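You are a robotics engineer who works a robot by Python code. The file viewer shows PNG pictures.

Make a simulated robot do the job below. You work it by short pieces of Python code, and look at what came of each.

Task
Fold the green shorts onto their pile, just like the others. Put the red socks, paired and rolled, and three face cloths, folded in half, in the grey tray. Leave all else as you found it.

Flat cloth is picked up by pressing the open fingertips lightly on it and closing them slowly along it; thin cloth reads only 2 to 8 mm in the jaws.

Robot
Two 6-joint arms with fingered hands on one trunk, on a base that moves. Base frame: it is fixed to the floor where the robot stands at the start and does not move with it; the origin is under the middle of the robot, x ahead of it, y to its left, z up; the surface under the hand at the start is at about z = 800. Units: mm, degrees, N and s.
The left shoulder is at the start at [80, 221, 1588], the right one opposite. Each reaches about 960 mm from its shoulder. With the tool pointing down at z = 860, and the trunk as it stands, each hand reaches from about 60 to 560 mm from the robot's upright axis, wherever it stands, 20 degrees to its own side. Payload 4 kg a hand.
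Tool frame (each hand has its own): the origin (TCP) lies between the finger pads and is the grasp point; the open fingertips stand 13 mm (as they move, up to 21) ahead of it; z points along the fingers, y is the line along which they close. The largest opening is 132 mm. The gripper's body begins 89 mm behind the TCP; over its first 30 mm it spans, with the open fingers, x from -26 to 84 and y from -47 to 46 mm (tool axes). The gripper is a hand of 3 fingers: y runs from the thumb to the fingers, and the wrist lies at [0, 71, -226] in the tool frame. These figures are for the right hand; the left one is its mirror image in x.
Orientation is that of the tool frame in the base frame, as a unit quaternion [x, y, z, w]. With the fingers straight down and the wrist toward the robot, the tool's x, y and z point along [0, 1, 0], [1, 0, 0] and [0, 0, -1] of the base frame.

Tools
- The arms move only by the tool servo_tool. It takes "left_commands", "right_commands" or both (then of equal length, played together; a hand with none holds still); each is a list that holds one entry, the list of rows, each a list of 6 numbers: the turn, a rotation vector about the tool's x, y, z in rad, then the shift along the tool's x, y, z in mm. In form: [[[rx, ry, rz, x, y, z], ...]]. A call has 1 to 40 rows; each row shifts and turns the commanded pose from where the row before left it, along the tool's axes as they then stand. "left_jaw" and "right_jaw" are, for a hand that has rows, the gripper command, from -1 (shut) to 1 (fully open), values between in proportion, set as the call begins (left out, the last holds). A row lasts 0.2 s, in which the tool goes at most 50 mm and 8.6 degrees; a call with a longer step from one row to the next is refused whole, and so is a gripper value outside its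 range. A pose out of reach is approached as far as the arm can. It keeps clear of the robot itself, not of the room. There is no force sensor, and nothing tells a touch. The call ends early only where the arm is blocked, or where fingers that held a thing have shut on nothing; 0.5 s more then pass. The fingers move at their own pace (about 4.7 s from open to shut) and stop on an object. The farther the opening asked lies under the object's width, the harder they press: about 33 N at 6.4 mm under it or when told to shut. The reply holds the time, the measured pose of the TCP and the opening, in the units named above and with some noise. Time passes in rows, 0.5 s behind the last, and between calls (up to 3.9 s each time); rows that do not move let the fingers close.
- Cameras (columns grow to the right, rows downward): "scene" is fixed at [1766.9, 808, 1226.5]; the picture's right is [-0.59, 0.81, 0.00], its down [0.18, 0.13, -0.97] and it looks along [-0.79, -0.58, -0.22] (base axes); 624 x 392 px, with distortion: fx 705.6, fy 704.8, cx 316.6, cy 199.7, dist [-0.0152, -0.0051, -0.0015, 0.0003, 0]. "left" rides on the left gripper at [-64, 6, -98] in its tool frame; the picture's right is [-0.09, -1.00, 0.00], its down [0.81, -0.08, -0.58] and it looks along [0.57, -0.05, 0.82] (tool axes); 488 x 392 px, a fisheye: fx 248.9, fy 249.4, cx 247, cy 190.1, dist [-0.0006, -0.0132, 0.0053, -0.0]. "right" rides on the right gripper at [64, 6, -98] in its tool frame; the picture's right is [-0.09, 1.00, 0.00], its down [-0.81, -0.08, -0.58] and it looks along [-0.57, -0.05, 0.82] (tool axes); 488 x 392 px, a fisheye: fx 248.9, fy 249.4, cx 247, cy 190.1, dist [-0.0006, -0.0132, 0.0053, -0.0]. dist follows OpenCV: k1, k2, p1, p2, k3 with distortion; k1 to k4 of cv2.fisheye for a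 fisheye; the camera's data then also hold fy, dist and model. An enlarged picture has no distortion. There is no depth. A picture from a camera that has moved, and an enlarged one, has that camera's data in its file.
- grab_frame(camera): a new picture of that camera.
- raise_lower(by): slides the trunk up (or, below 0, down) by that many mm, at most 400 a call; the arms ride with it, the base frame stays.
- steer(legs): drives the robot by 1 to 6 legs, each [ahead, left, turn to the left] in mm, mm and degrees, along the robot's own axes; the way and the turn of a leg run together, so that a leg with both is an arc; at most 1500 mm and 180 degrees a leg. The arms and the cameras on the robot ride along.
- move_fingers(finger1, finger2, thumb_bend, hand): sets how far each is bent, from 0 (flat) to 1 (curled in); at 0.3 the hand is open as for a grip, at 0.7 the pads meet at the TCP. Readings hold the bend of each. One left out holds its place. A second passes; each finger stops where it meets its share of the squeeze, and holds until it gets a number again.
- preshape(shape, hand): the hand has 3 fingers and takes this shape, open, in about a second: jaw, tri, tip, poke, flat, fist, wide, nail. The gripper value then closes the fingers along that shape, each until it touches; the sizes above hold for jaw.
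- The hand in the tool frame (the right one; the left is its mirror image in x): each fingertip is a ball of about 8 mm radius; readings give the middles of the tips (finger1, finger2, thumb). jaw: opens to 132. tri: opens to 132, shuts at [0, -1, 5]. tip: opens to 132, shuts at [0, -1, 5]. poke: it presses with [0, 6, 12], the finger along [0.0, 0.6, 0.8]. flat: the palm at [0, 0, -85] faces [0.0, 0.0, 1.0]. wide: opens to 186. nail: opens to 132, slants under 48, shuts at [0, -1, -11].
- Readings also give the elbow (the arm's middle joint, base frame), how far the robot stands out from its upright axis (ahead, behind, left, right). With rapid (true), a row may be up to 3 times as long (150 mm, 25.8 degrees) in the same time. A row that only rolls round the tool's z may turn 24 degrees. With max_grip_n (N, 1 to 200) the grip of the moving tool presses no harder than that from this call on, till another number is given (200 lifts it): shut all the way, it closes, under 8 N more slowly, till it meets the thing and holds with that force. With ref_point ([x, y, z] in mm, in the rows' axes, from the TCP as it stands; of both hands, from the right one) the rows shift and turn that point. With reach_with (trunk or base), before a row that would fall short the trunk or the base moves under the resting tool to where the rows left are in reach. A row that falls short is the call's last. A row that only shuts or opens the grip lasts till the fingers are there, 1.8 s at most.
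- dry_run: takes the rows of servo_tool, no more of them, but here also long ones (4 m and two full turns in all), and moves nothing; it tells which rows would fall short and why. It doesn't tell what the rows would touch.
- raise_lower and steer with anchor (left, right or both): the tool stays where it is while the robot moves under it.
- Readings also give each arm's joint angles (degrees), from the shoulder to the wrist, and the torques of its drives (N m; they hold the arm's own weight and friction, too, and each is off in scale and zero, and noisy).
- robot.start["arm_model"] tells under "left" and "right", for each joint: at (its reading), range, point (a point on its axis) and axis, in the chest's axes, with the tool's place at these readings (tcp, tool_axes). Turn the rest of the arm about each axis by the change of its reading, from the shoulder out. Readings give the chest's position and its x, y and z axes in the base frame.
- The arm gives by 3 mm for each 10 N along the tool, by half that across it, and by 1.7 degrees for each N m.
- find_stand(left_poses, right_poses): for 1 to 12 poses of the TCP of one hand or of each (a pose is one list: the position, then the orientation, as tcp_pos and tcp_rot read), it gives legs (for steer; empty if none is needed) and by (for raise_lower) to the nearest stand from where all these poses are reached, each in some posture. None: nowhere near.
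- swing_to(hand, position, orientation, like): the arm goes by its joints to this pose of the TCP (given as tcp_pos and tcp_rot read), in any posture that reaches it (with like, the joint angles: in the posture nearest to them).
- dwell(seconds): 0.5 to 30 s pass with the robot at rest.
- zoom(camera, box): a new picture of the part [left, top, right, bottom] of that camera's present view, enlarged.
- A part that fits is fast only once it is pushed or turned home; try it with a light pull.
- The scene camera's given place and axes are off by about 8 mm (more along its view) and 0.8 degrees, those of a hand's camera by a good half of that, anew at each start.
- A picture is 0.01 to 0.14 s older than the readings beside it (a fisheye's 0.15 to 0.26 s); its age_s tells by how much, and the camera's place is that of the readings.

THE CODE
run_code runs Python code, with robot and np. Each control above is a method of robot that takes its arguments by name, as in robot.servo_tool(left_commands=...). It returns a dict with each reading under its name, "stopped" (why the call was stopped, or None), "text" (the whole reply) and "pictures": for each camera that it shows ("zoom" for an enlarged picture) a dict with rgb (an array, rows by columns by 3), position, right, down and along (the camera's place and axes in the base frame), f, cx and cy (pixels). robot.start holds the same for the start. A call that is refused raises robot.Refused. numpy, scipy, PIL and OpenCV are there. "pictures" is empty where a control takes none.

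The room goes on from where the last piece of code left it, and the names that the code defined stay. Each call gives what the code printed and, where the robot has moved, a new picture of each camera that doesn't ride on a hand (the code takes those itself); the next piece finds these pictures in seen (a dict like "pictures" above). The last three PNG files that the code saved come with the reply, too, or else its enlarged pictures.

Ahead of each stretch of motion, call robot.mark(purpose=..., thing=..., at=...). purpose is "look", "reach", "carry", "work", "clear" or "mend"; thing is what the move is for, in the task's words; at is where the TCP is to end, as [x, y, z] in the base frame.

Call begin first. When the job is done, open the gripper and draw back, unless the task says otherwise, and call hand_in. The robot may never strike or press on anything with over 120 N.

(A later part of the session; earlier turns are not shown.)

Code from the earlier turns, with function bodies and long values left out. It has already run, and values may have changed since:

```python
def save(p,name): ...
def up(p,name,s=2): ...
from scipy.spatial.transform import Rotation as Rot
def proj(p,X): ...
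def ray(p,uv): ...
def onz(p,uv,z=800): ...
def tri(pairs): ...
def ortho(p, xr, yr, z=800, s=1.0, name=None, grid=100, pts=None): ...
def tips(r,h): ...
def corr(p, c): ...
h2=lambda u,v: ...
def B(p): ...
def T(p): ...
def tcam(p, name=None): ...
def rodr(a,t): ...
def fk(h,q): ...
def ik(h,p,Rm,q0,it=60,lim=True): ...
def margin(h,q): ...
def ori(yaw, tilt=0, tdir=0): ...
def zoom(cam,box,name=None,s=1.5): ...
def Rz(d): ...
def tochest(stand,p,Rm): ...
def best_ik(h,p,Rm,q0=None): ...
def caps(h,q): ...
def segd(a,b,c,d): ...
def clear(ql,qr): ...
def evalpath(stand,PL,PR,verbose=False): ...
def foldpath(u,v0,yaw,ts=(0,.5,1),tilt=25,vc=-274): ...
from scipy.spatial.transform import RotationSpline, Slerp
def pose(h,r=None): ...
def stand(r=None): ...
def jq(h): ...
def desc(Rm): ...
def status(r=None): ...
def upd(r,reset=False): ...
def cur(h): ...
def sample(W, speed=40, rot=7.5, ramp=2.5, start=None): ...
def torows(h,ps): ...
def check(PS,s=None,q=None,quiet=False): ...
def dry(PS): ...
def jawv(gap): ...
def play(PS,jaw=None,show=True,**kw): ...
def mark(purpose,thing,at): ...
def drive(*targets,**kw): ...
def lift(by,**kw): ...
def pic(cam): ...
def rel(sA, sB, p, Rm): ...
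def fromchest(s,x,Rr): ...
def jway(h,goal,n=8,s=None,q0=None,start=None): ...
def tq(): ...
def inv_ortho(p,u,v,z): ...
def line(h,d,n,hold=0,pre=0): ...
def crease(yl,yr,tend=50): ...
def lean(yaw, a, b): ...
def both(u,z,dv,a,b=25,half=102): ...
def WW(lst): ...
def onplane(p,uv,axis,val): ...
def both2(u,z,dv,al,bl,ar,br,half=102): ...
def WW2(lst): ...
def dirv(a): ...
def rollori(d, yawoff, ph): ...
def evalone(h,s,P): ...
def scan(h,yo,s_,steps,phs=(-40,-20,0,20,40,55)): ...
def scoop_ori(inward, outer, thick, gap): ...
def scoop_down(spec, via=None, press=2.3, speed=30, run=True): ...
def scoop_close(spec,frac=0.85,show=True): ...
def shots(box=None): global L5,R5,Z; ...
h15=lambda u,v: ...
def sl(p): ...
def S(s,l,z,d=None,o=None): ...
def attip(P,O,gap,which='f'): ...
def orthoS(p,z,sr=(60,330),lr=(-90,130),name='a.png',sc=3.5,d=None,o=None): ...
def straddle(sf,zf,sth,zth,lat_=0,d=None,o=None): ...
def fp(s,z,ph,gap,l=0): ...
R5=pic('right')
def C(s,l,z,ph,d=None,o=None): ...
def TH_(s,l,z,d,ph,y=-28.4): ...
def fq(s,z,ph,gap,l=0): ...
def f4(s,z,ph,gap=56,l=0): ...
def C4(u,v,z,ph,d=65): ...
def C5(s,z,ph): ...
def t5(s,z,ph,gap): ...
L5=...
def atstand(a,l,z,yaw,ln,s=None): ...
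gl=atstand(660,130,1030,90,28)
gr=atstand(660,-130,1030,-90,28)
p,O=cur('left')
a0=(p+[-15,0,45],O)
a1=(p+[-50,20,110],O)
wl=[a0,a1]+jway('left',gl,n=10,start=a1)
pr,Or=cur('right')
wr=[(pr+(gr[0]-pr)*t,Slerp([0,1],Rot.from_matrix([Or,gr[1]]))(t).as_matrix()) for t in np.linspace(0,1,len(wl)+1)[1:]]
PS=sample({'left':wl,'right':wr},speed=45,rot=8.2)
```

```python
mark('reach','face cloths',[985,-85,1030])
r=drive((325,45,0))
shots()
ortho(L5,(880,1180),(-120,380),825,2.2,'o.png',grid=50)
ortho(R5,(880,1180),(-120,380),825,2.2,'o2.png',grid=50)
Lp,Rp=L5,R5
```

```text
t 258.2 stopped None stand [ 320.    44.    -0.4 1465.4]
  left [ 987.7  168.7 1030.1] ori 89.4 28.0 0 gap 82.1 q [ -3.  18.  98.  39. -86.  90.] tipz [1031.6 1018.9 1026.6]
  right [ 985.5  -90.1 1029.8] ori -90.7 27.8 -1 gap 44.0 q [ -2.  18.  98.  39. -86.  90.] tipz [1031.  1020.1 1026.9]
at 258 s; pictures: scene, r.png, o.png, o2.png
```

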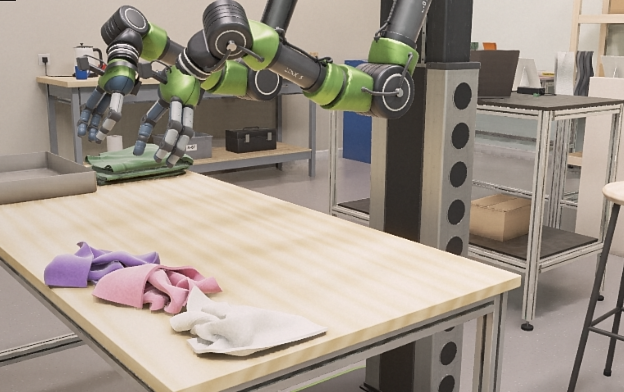

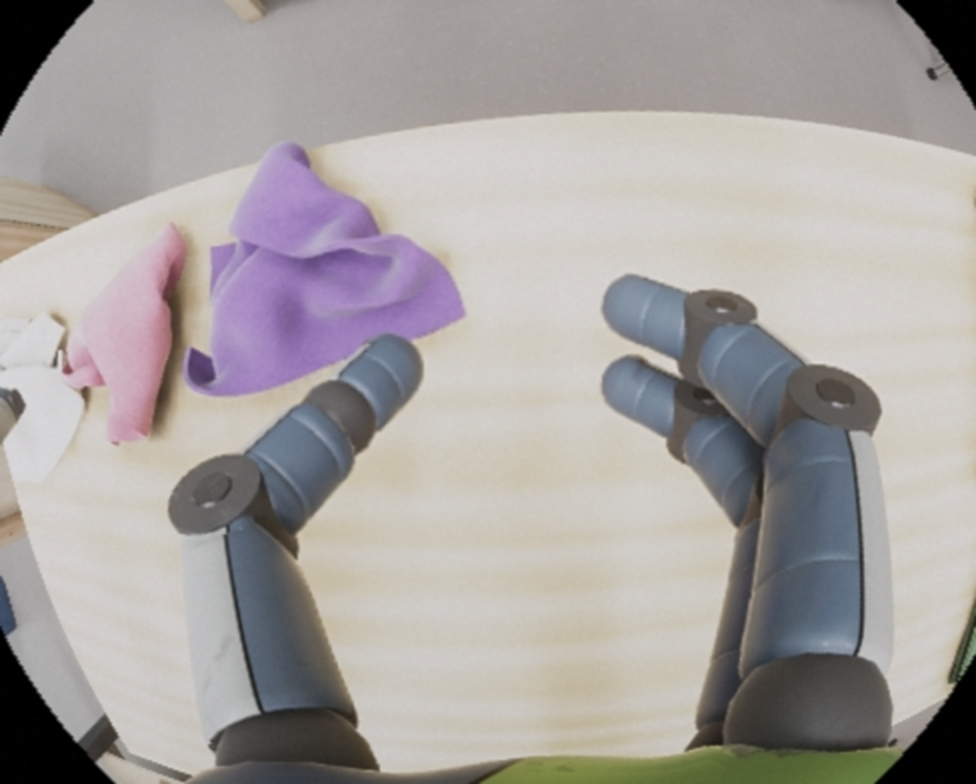

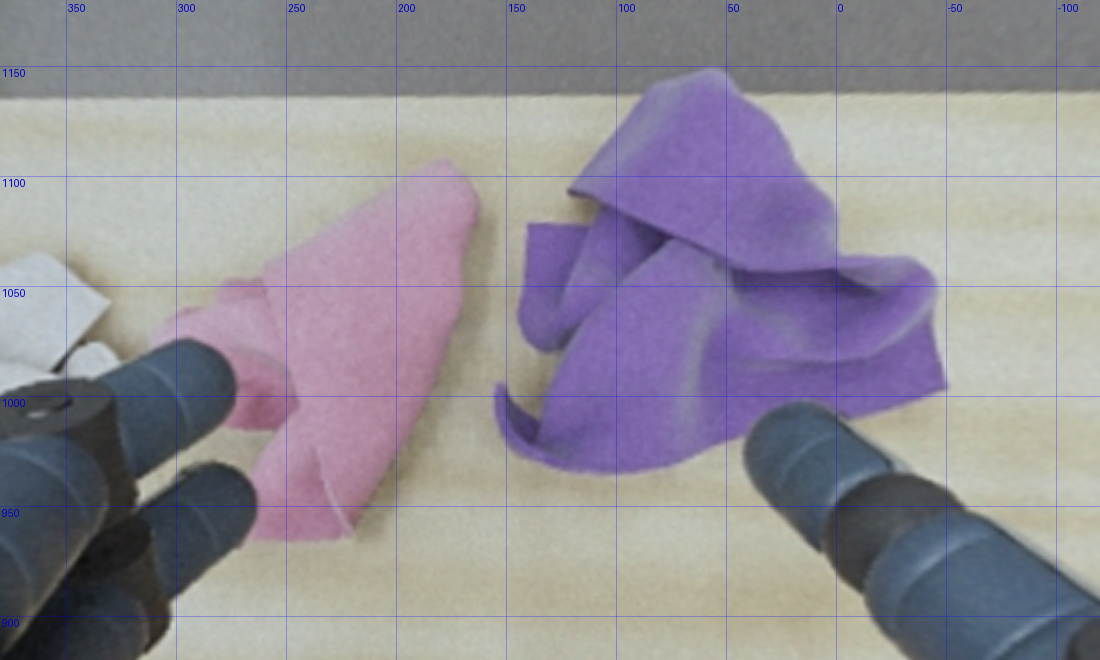

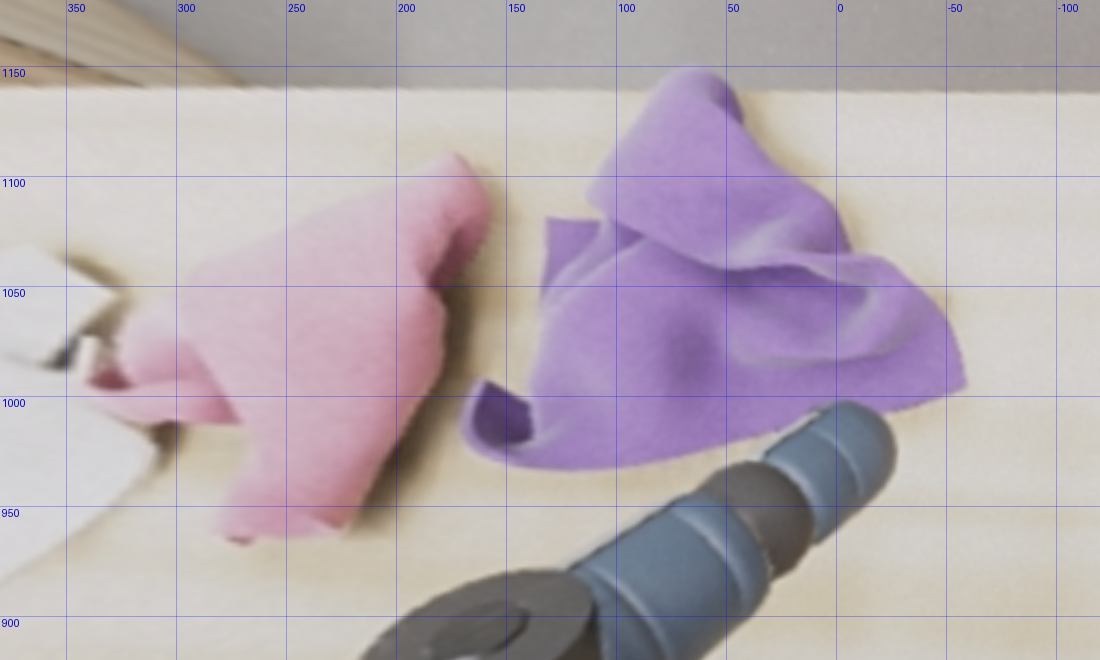

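```python
def zat(cam,P,half,name,s=1.5):
    p=pic(cam); uv=proj(p,np.asarray(P,float)); W_,H_=p['rgb'].shape[1],p['rgb'].shape[0]
    hx=half*W_/H_; x=np.clip(uv[0],hx,W_-hx); y=np.clip(uv[1],half,H_-half)
    return tcam(zoom(cam,[x-hx,y-half,x+hx,y+half],name,s),cam)
ZL=zat('left',[1020,110,825],55,'z1.png',2); ZR=zat('right',[1020,70,825],55,'z2.png',2); ZS=zat('scene',[1010,110,825],32,'z3.png',2)
```

```text
at 258 s; pictures: z1.png, z2.png, z3.png
```

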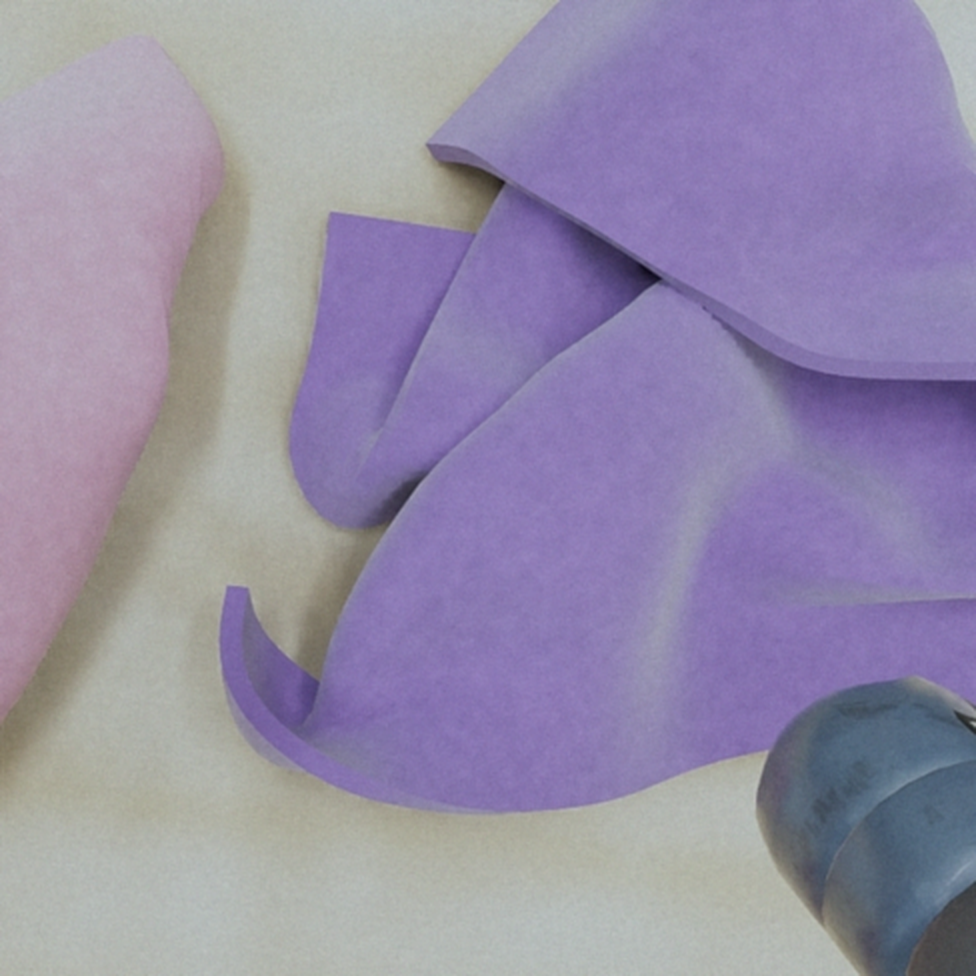

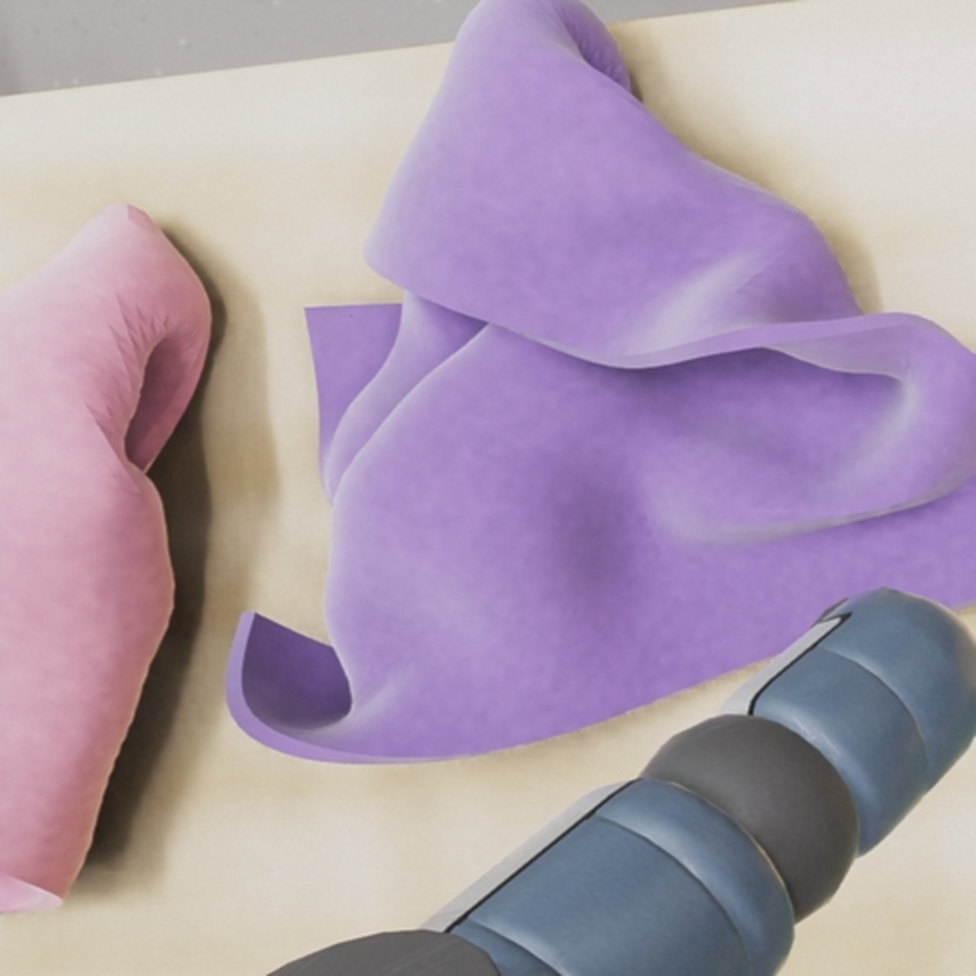

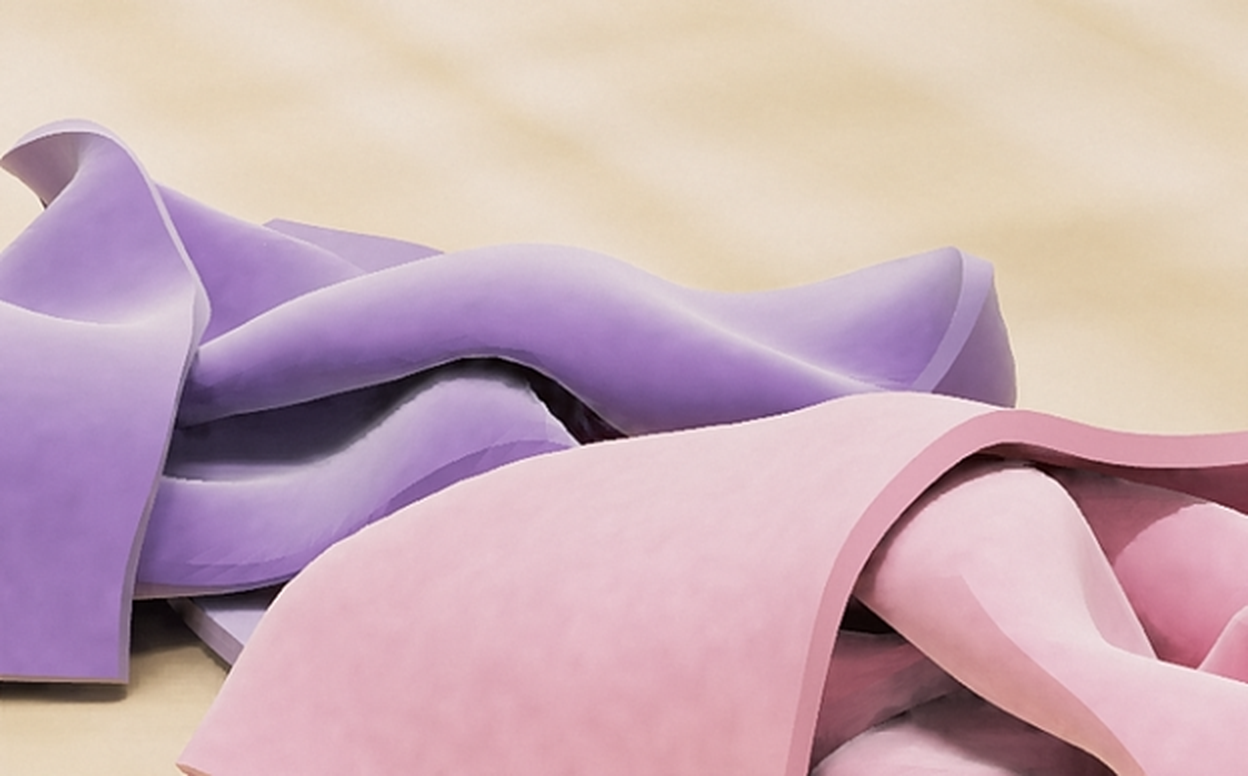

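```python
print('U4',tri([(ZL,h2(237,587)),(ZR,h2(248,614))]))
print('U3',tri([(ZL,h2(331,212)),(ZR,h2(305,308))]))
def epi(pA,uvA,pB,zs=(805,815,825,835,845,855,865),k=2):
    for z_ in zs:
        X=onz(pA,[uvA],z_)[0]; print(X, (proj(pB,X)*k).round())
print('top of arc'); epi(ZS,h2(975,258),ZL)
print('arc pt'); epi(ZL,h2(236,680),ZR)
print('arc pt2'); epi(ZL,h2(290,745),ZS)
print('U2',tri([(R5,h2(465,315)),(ZS,h2(274,220))]))
print(onz(R5,[h2(465,315),h2(455,280),h2(430,330)],808))
```

```text
U4 (array([1006.1,  152.6,  834.5]), [0.8, 0.8])
U3 (array([1082.3,  138.3,  814.7]), [0.9, 0.9])
top of arc
[913.6  20.8 805. ] [ 782. 1048.]
[927.4  50.1 815. ] [676. 990.]
[941.2  79.3 825. ] [562. 927.]
[955.  108.5 835. ] [438. 859.]
[968.7 137.8 845. ] [303. 785.]
[982.5 167.  855. ] [156. 704.]
[996.3 196.3 865. ] [ -6. 616.]
arc pt
[986.5 149.3 805. ] [354. 681.]
[986.8 150.  815. ] [326. 684.]
[987.1 150.7 825. ] [296. 687.]
[987.4 151.5 835. ] [265. 691.]
[987.8 152.2 845. ] [231. 694.]
[988.1 152.9 855. ] [196. 697.]
[988.4 153.6 865. ] [158. 701.]
arc pt2
[973.5 136.6 805. ] [952. 522.]
[974.2 137.7 815. ] [948. 460.]
[974.9 138.8 825. ] [944. 398.]
[975.6 139.9 835. ] [940. 335.]
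[976.3 141.  845. ] [936. 272.]
[977.  142.1 855. ] [932. 209.]
[977.7 143.2 865. ] [928. 145.]
U2 (array([1002.2,  -56.3,  808.2]), [2.7, 2.7])
[[1004.8  -57.2  808. ]
 [1029.6  -52.7  808. ]
 [ 997.   -31.8  808. ]]
at 258 s; pictures: none, as the robot has not moved
```

```python
def pair(u,vc,hw,z,yaw,ln):
    return (np.array([u,vc+hw,z],float),ori(yaw,ln,0)),(np.array([u,vc-hw,z],float),ori(-yaw,ln,0))
for zc in (1465,1520,1580):
  for yaw in (90,110,125,140,155):
    seq=[pair(880,-775,112,1135,yaw,30),pair(865,-775,112,1050,yaw,25),pair(990,-775,112,935,yaw,25),pair(930,-775,112,900,yaw,20),pair(880,-775,112,826,yaw,12)]
    print(zc,yaw,evalpath((325,-775,0,zc),[a for a,b in seq],[b for a,b in seq]))
s=stand()
for zc in (1465,1440,1400):
  for yaw in (-120,-135,-150):
    print(zc,yaw,[evalone('right',(s[0],s[1],s[2],zc),[(np.array([1005,-48,816.]),ori(yaw,t,yaw+90))]) for t in (0,10,20)])
print([evalone('left',s,[(np.array([989,150,830.]),ori(y,t,0))]) for y in (90,105,120) for t in (5,15,25)])
ZR2=zat('right',[1020,-30,825],35,'z2.png',2)
ZL2=zat('left',[1020,-30,825],35,'z1.png',2)
```

```text
1465 90 [  14.2  124.     0.1 1093.6]
1465 110 [  17.3  124.     0.1 1090.2]
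1465 125 [  15.7  124.     0.1 1088.9]
1465 140 [  14.7  124.     0.1 1088.4]
1465 155 [   6.7  124.     0.2 1088.3]
1520 90 [  21.9  124.     0.1 1145.5]
1520 110 [  22.   124.     0.1 1143.7]
1520 125 [  20.7  124.     0.1 1143.3]
1520 140 [  19.9  124.     0.3 1143.4]
1520 155 [   7.4  124.     0.2 1143.4]
1580 90 [  30.2  124.     0.3 1204.2]
1580 110 [  28.5  124.     0.3 1203.3]
1580 125 [  27.5  124.     0.3 1203.3]
1580 140 [  26.9  124.     0.3 1203.3]
1580 155 [   8.4  124.     0.1 1203.5]
1465 -120 [(25, 0, 1206), (43, 0, 1162), (51, 0, 1140)]
1465 -135 [(35, 0, 1182), (42, 0, 1157), (36, 0, 1143)]
1465 -150 [(25, 0, 1170), (15, 0, 1159), (4, 0, 1153)]
1440 -120 [(38, 0, 1161), (50, 0, 1129), (57, 0, 1110)]
1440 -135 [(43, 0, 1145), (39, 0, 1125), (34, 0, 1113)]
1440 -150 [(22, 0, 1136), (15, 0, 1127), (6, 0, 1121)]
1400 -120 [(50, 0, 1108), (55, 0, 1083), (56, 0, 1066)]
1400 -135 [(38, 0, 1096), (36, 0, 1080), (33, 0, 1068)]
1400 -150 [(18, 0, 1089), (14, 0, 1081), (8, 0, 1075)]
[(36, 0, 1185), (47, 0, 1148), (54, 0, 1126), (44, 0, 1164), (55, 0, 1136), (62, 0, 1118), (50, 0, 1150), (59, 0, 1127), (64, 0, 1113)]
at 258 s; pictures: z2.png, z1.png
```

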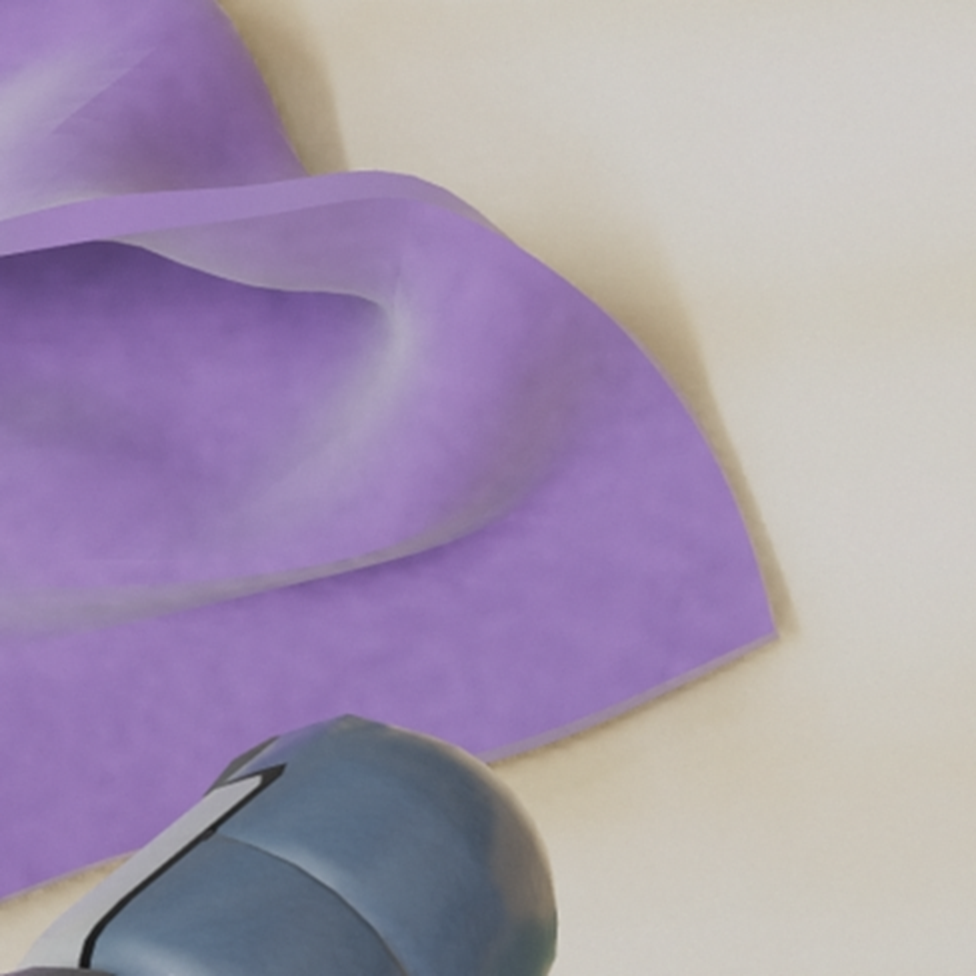

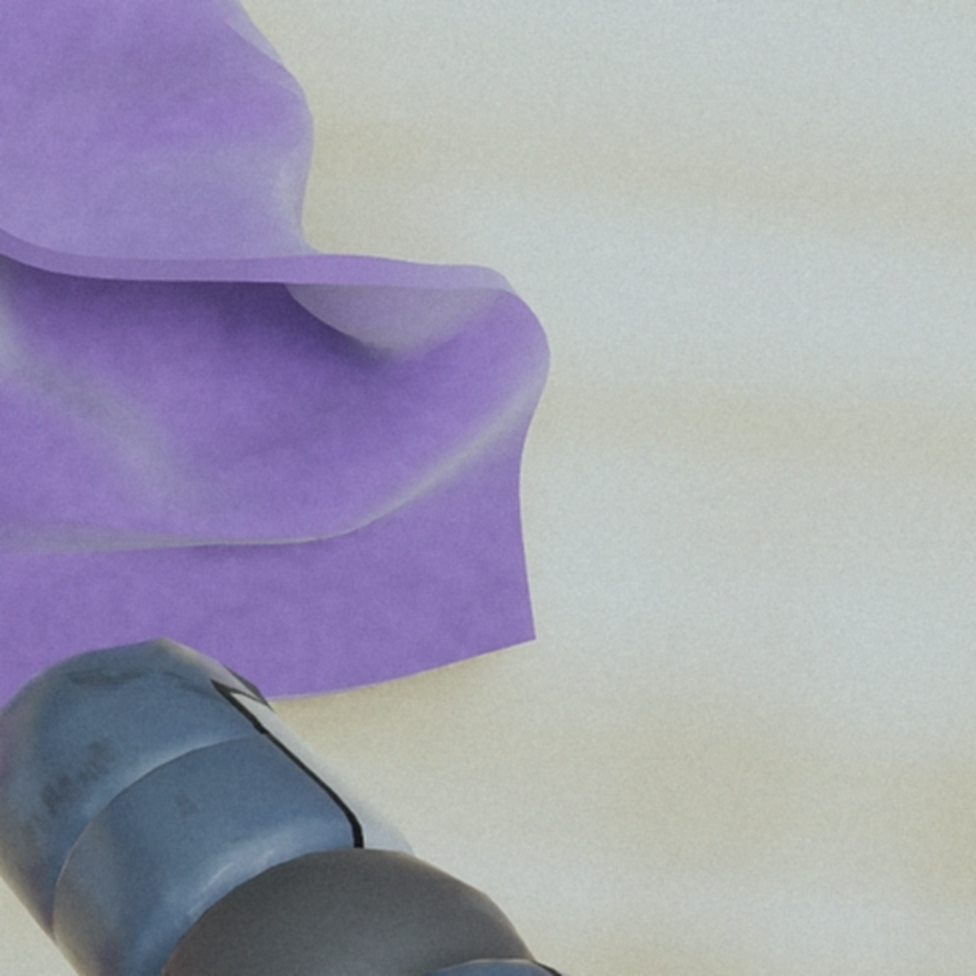

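```python
print('U2',tri([(ZR2,h2(778,634)),(ZL2,h2(536,638))]))
ortho(ZR2,(980,1070),(-75,15),807,7,'o.png',grid=10)
ortho(ZL2,(980,1070),(-75,15),807,7,'o2.png',grid=10)
```

```text
U2 (array([1003.1,  -59.4,  815.4]), [0.0, 0.0])
at 258 s; pictures: o.png, o2.png
```

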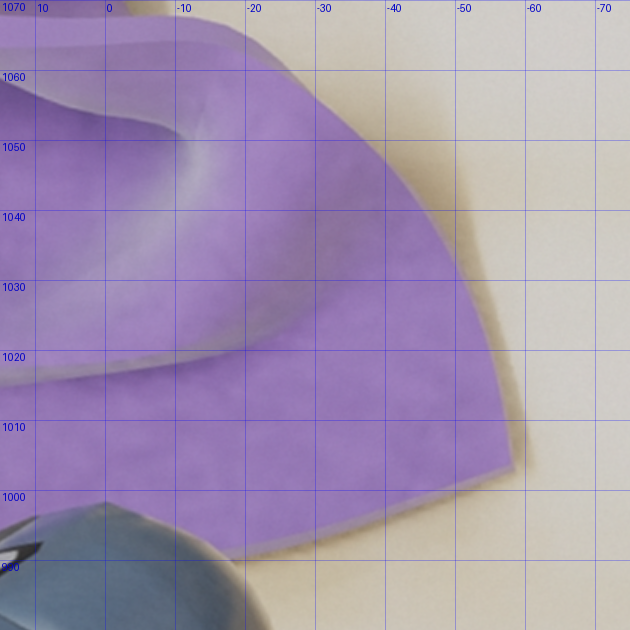

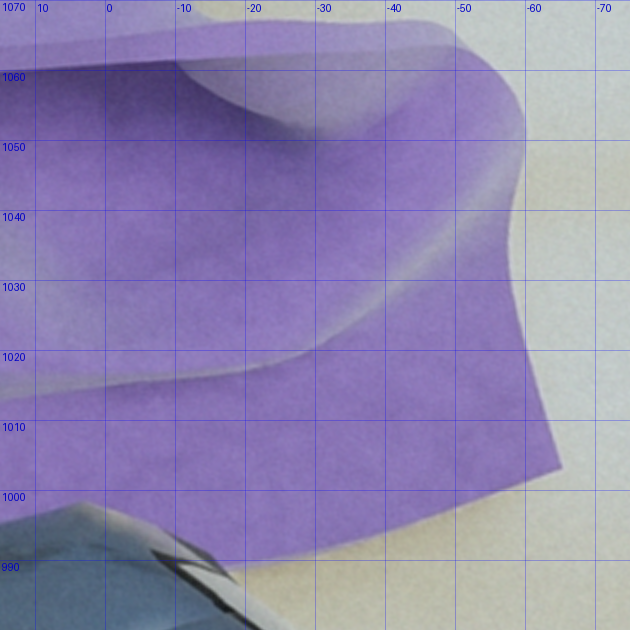

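```python
OL=ori(110,18,20); cL=np.array([988,149,827.]); pL=cL+dirv(110)*7
OR_,zR=scoop_ori(55,'fingers',4.5,44); th=np.array([1013,-29,0.]); pR=th-dirv(55)*30+[0,0,zR]
print(pL,pR)
mark('reach','face cloths',pR)
PS=sample({'left':[(pL-OL[:,2]*95,OL),(pL-OL[:,2]*42,OL)],'right':[(pR+[-8,-10,95],OR_),(pR+[-5,-7,38],OR_)]},speed=35)
w,_=check(PS); d=dry(PS)
if w['err']<3 and 'every row' in d['text']:
    r=play(PS,jaw={'left':27}); shots([30,215,190,310])
```

```text
[985.605859   155.57784835 827.        ] [995.79270691 -53.57456133 815.64793531]
check 10 rows {'err': 0.3, 'marg': 29.6, 'clear': 109.6, 'jump': 6.9, 'elbz': 1111.1} [] {'left': [-8.0, 17.0, 73.0, 32.0, -59.0, 103.0], 'right': [-5.0, 28.0, 54.0, 38.0, -58.0, 117.0]}
dry: every row is in reach
left fingertips at the last pose, as now bent (base frame): [[987.0, -61.0, 866.0], [965.0, -63.0, 857.0], [984.0, -161.0, 863.0]]
right fingertips at the last pose, as now bent (base frame): [[924.0, -348.0, 848.0], [909.0, -329.0, 848.0], [963.0, -300.0, 852.0]]
t 260.7 stopped None stand [ 320.    44.    -0.4 1465.4]
  left [972.6 151.9 867.1] ori 110.0 17.9 20 gap 28.9 q [ -8.  16.  75.  31. -60. 104.] tipz [865.2 857.9 863.6]
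  right [990.7 -59.7 853.8] ori -125.0 2.7 53 gap 44.0 q [ -6.  27.  57.  37. -59. 118.] tipz [847.4 847.8 851.5]
at 261 s; pictures: scene, l.png, r.png, z1.png
```

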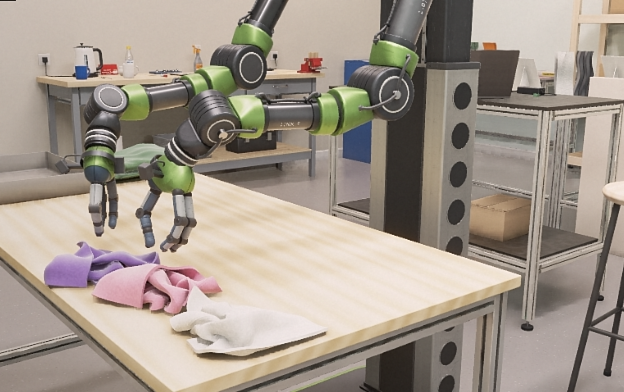

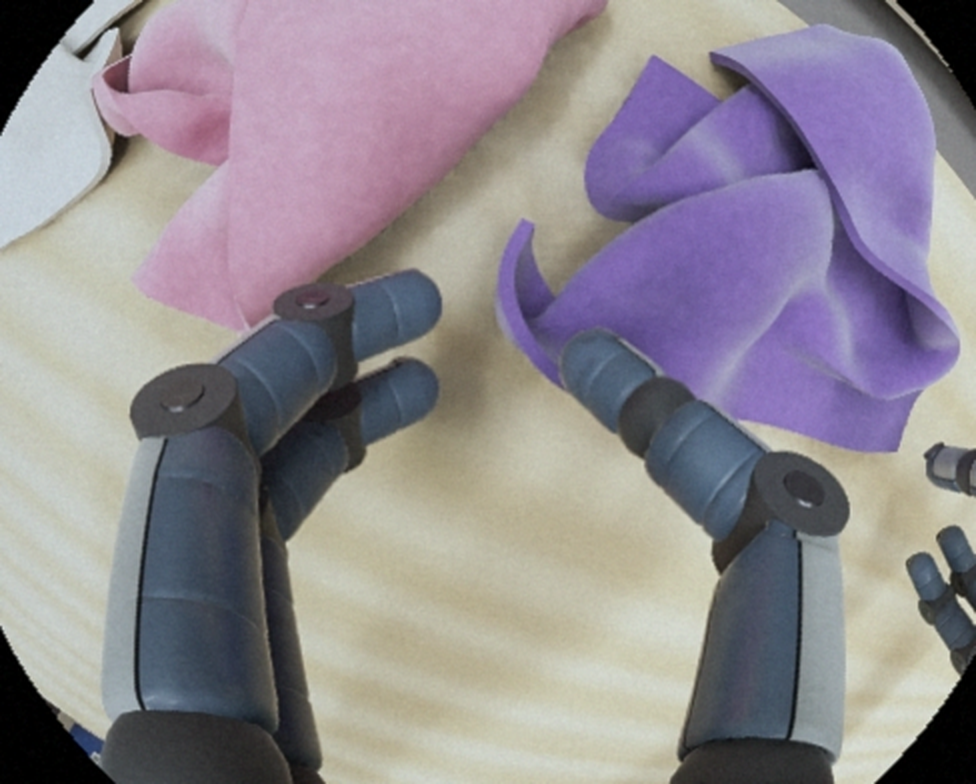

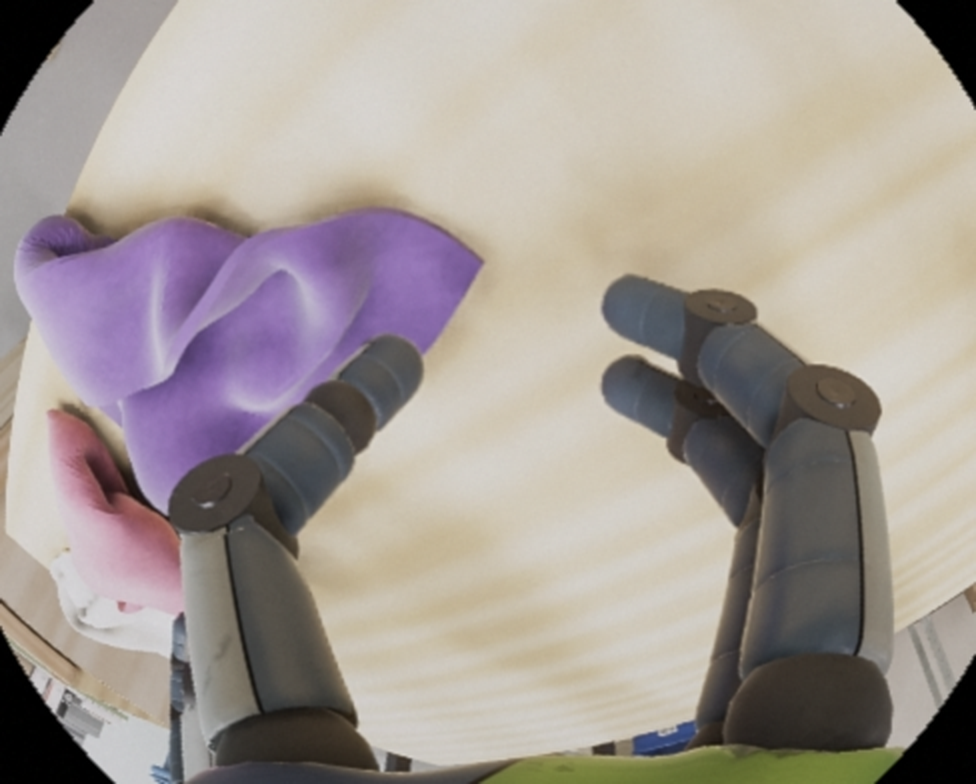

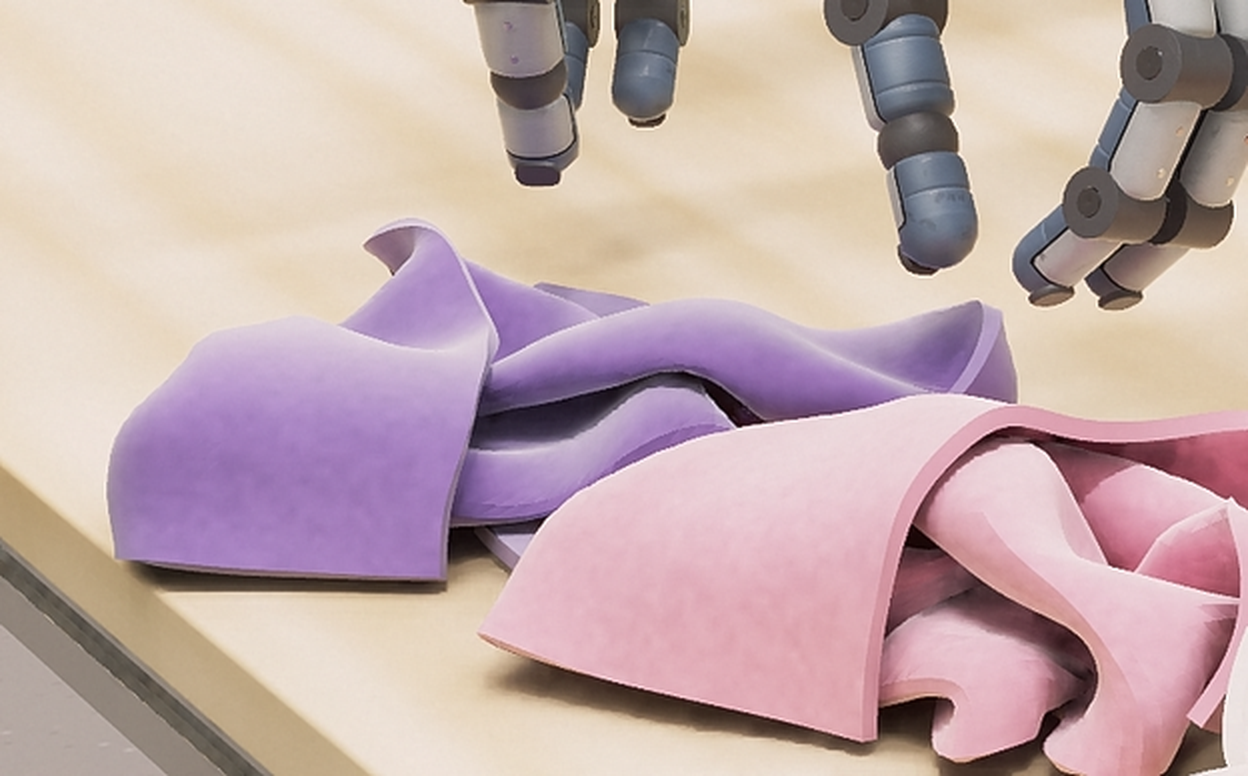

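```python
print('U4',tri([(L5,h2(528,220)),(ZL,h2(237,587))]), tri([(L5,h2(528,220)),(ZL,h2(237,587)),(ZR,h2(248,614))]))
print(onz(L5,[h2(528,220)],830),onz(L5,[h2(505,285),h2(530,345)],841))
print('U2',tri([(R5,h2(483,261)),(ZR2,h2(778,634))]), onz(R5,[h2(483,261)],808))
ortho(L5,(950,1040),(100,200),830,7,'o.png',grid=10,pts=[pL+OL@x for x in ([12,22,5],[-12,22,5],[0,-22.5,4])])
ortho(R5,(960,1060),(-100,0),808,7,'o2.png',grid=10,pts=[pR+OR_@x for x in ([12,30,5],[-12,30,5],[0,-30.5,4])])
```

```text
U4 (array([1005.1,  155.4,  853.6]), [1.5, 1.5]) (array([1006.3,  153.9,  832.9]), [1.4, 1.7, 0.6])
[[1006.8  155.1  830. ]] [[987.5 153.9 841. ]
 [975.3 140.4 841. ]]
U2 (array([1003.3,  -57.8,  800. ]), [0.1, 0.1]) [[1005.2  -60.4  808. ]]
at 261 s; pictures: o.png, o2.png
```

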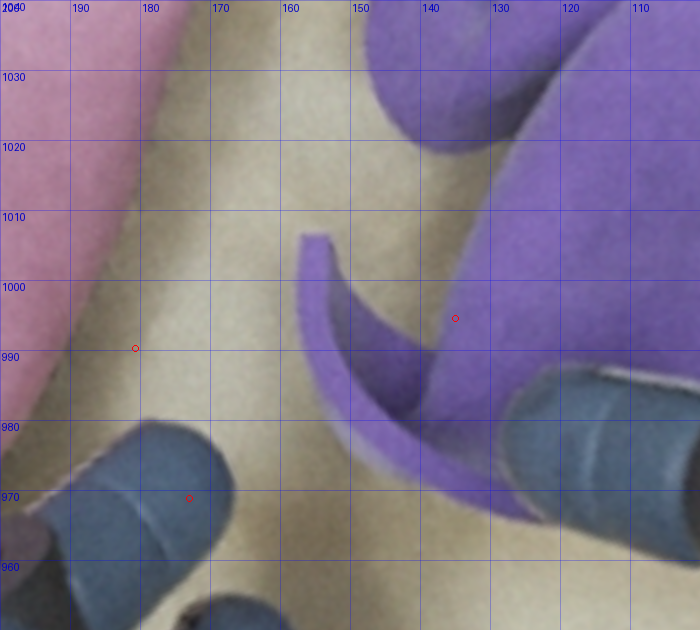

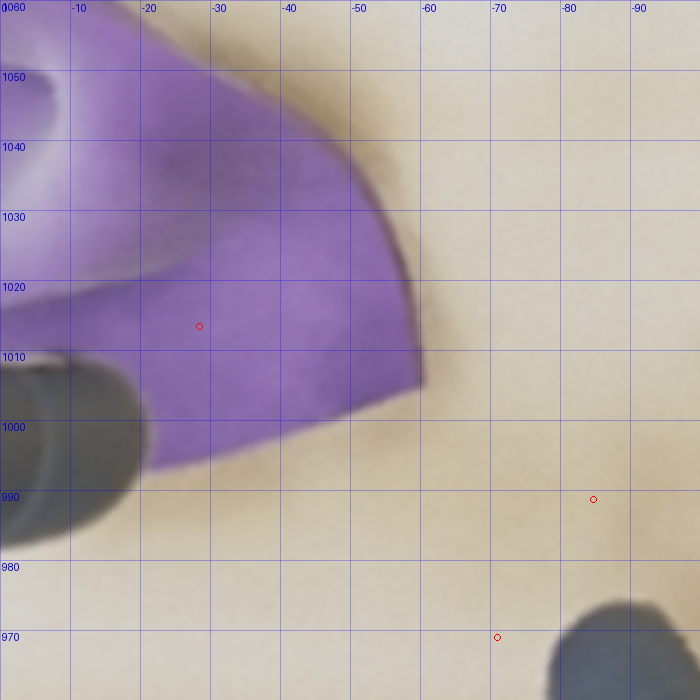

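```python
pL=np.array([986.7,158.4,827.]); th=np.array([1017,-32,0.]); pR=th-dirv(55)*30+[0,0,zR]
PS=sample({'left':[(pL-OL[:,2]*20,OL),(pL,OL)],'right':[(pR+[-3,-4,14],OR_),(pR+[0,0,-2.3],OR_)]},speed=10)
w,_=check(PS); r=play(PS,jaw={'left':20})
shots([30,215,190,310])
```

```text
check 7 rows {'err': 0.3, 'marg': 34.9, 'clear': 110.7, 'jump': 4.0, 'elbz': 1118.4} [] {'left': [-7.0, 20.0, 61.0, 35.0, -53.0, 96.0], 'right': [-6.0, 35.0, 37.0, 43.0, -49.0, 108.0]}
t 262.7 stopped None stand [ 319.9   44.    -0.4 1465.5]
  left [986.4 158.8 827.3] ori 110.0 18.0 20 gap 20.0 q [ -7.  19.  63.  35. -53.  97.] tipz [826.2 819.3 823.7]
  right [1000.4  -56.1  815.7] ori -125.0 2.6 51 gap 44.4 q [ -6.  32.  42.  41. -51. 110.] tipz [809.4 809.  813.2]
at 263 s; pictures: scene, l.png, r.png, z1.png
```

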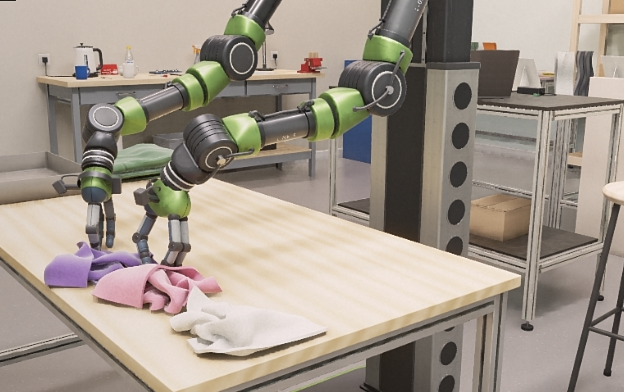

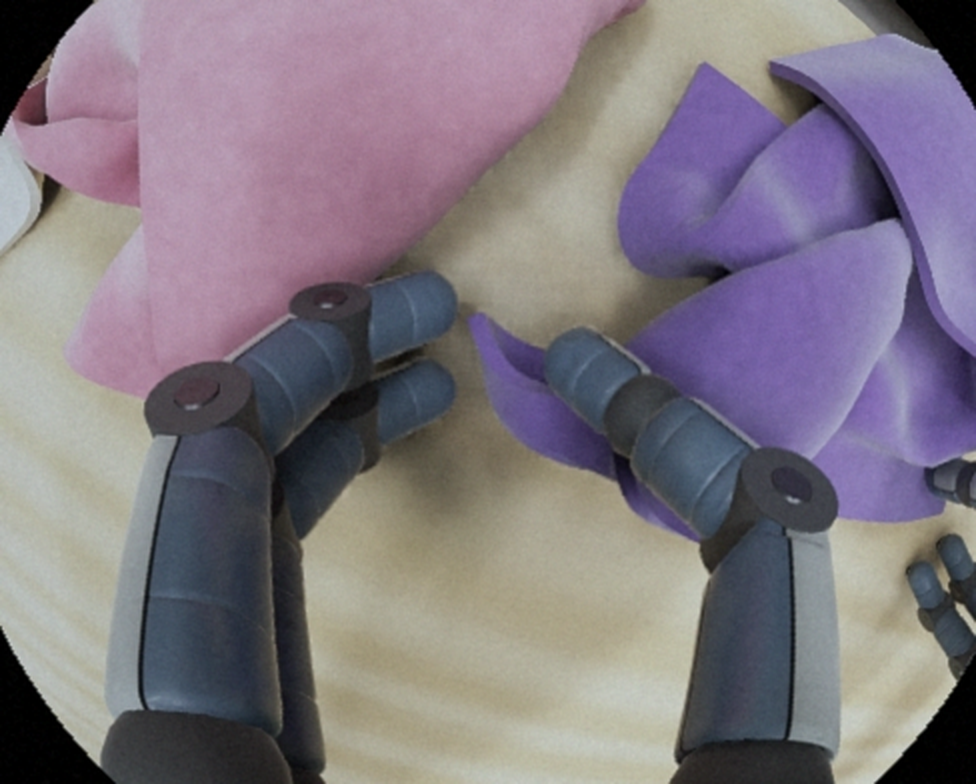

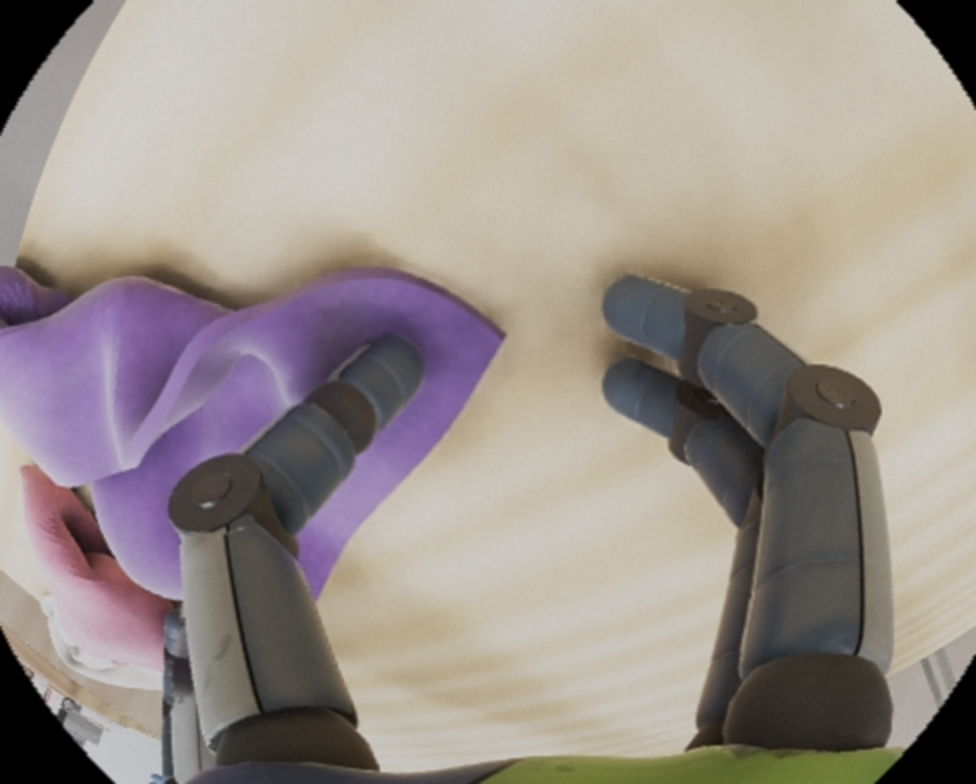

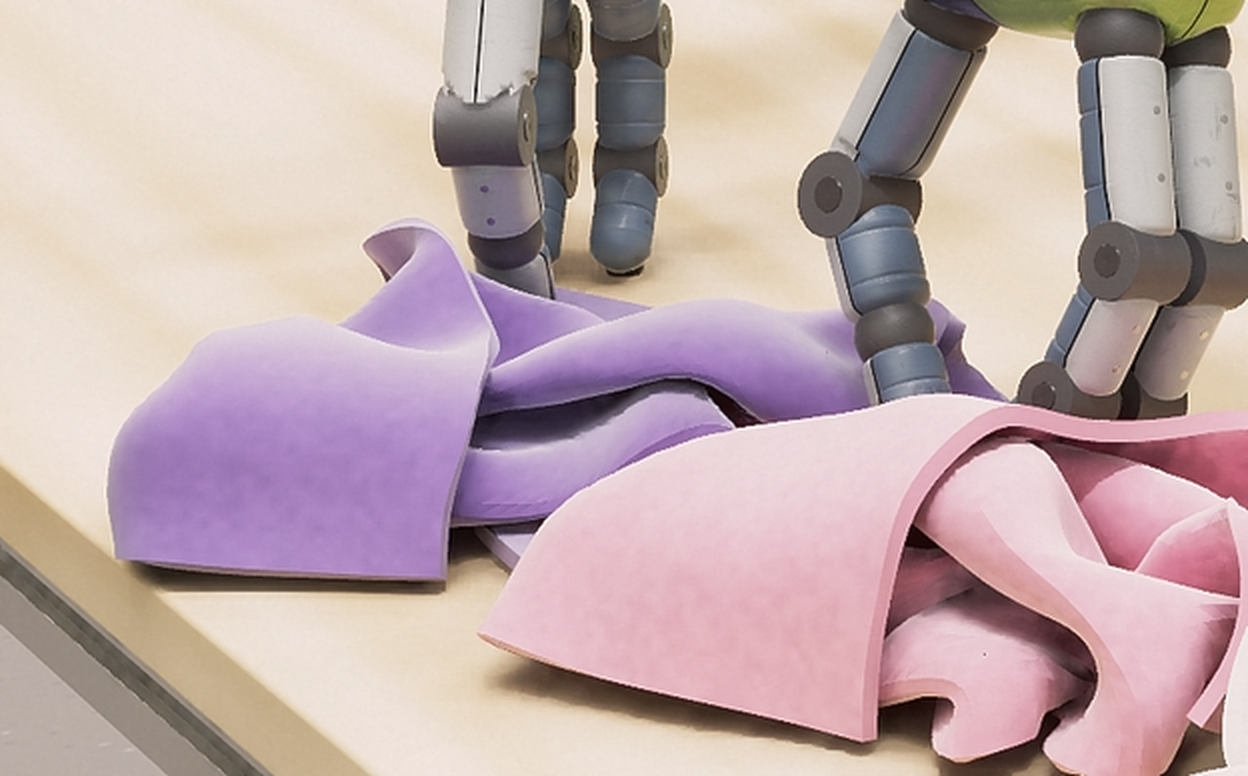

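```python
n=8
PS={'right':line('right',dirv(55)*22*0.9+[0,0,-0.5],n,3),'left':line('left',-dirv(110)*10+[-2,0,-5],4,n-1)}
r=play(PS,jaw={'left':0,'right':0},max_grip_n=200)
shots([30,215,190,310])
```

```text
t 265.6 stopped None stand [ 319.9   44.    -0.4 1465.4]
  left [988.  149.5 822.2] ori 110.0 18.0 20 gap 0.0 q [ -8.  20.  61.  35. -52.  97.] tipz [826.3 817.6 824.7]
  right [1013.   -38.4  815.6] ori -125.0 2.8 48 gap 0.0 q [ -8.  37.  34.  43. -47. 109.] tipz [811.  811.  813.8]
at 266 s; pictures: scene, l.png, r.png, z1.png
```

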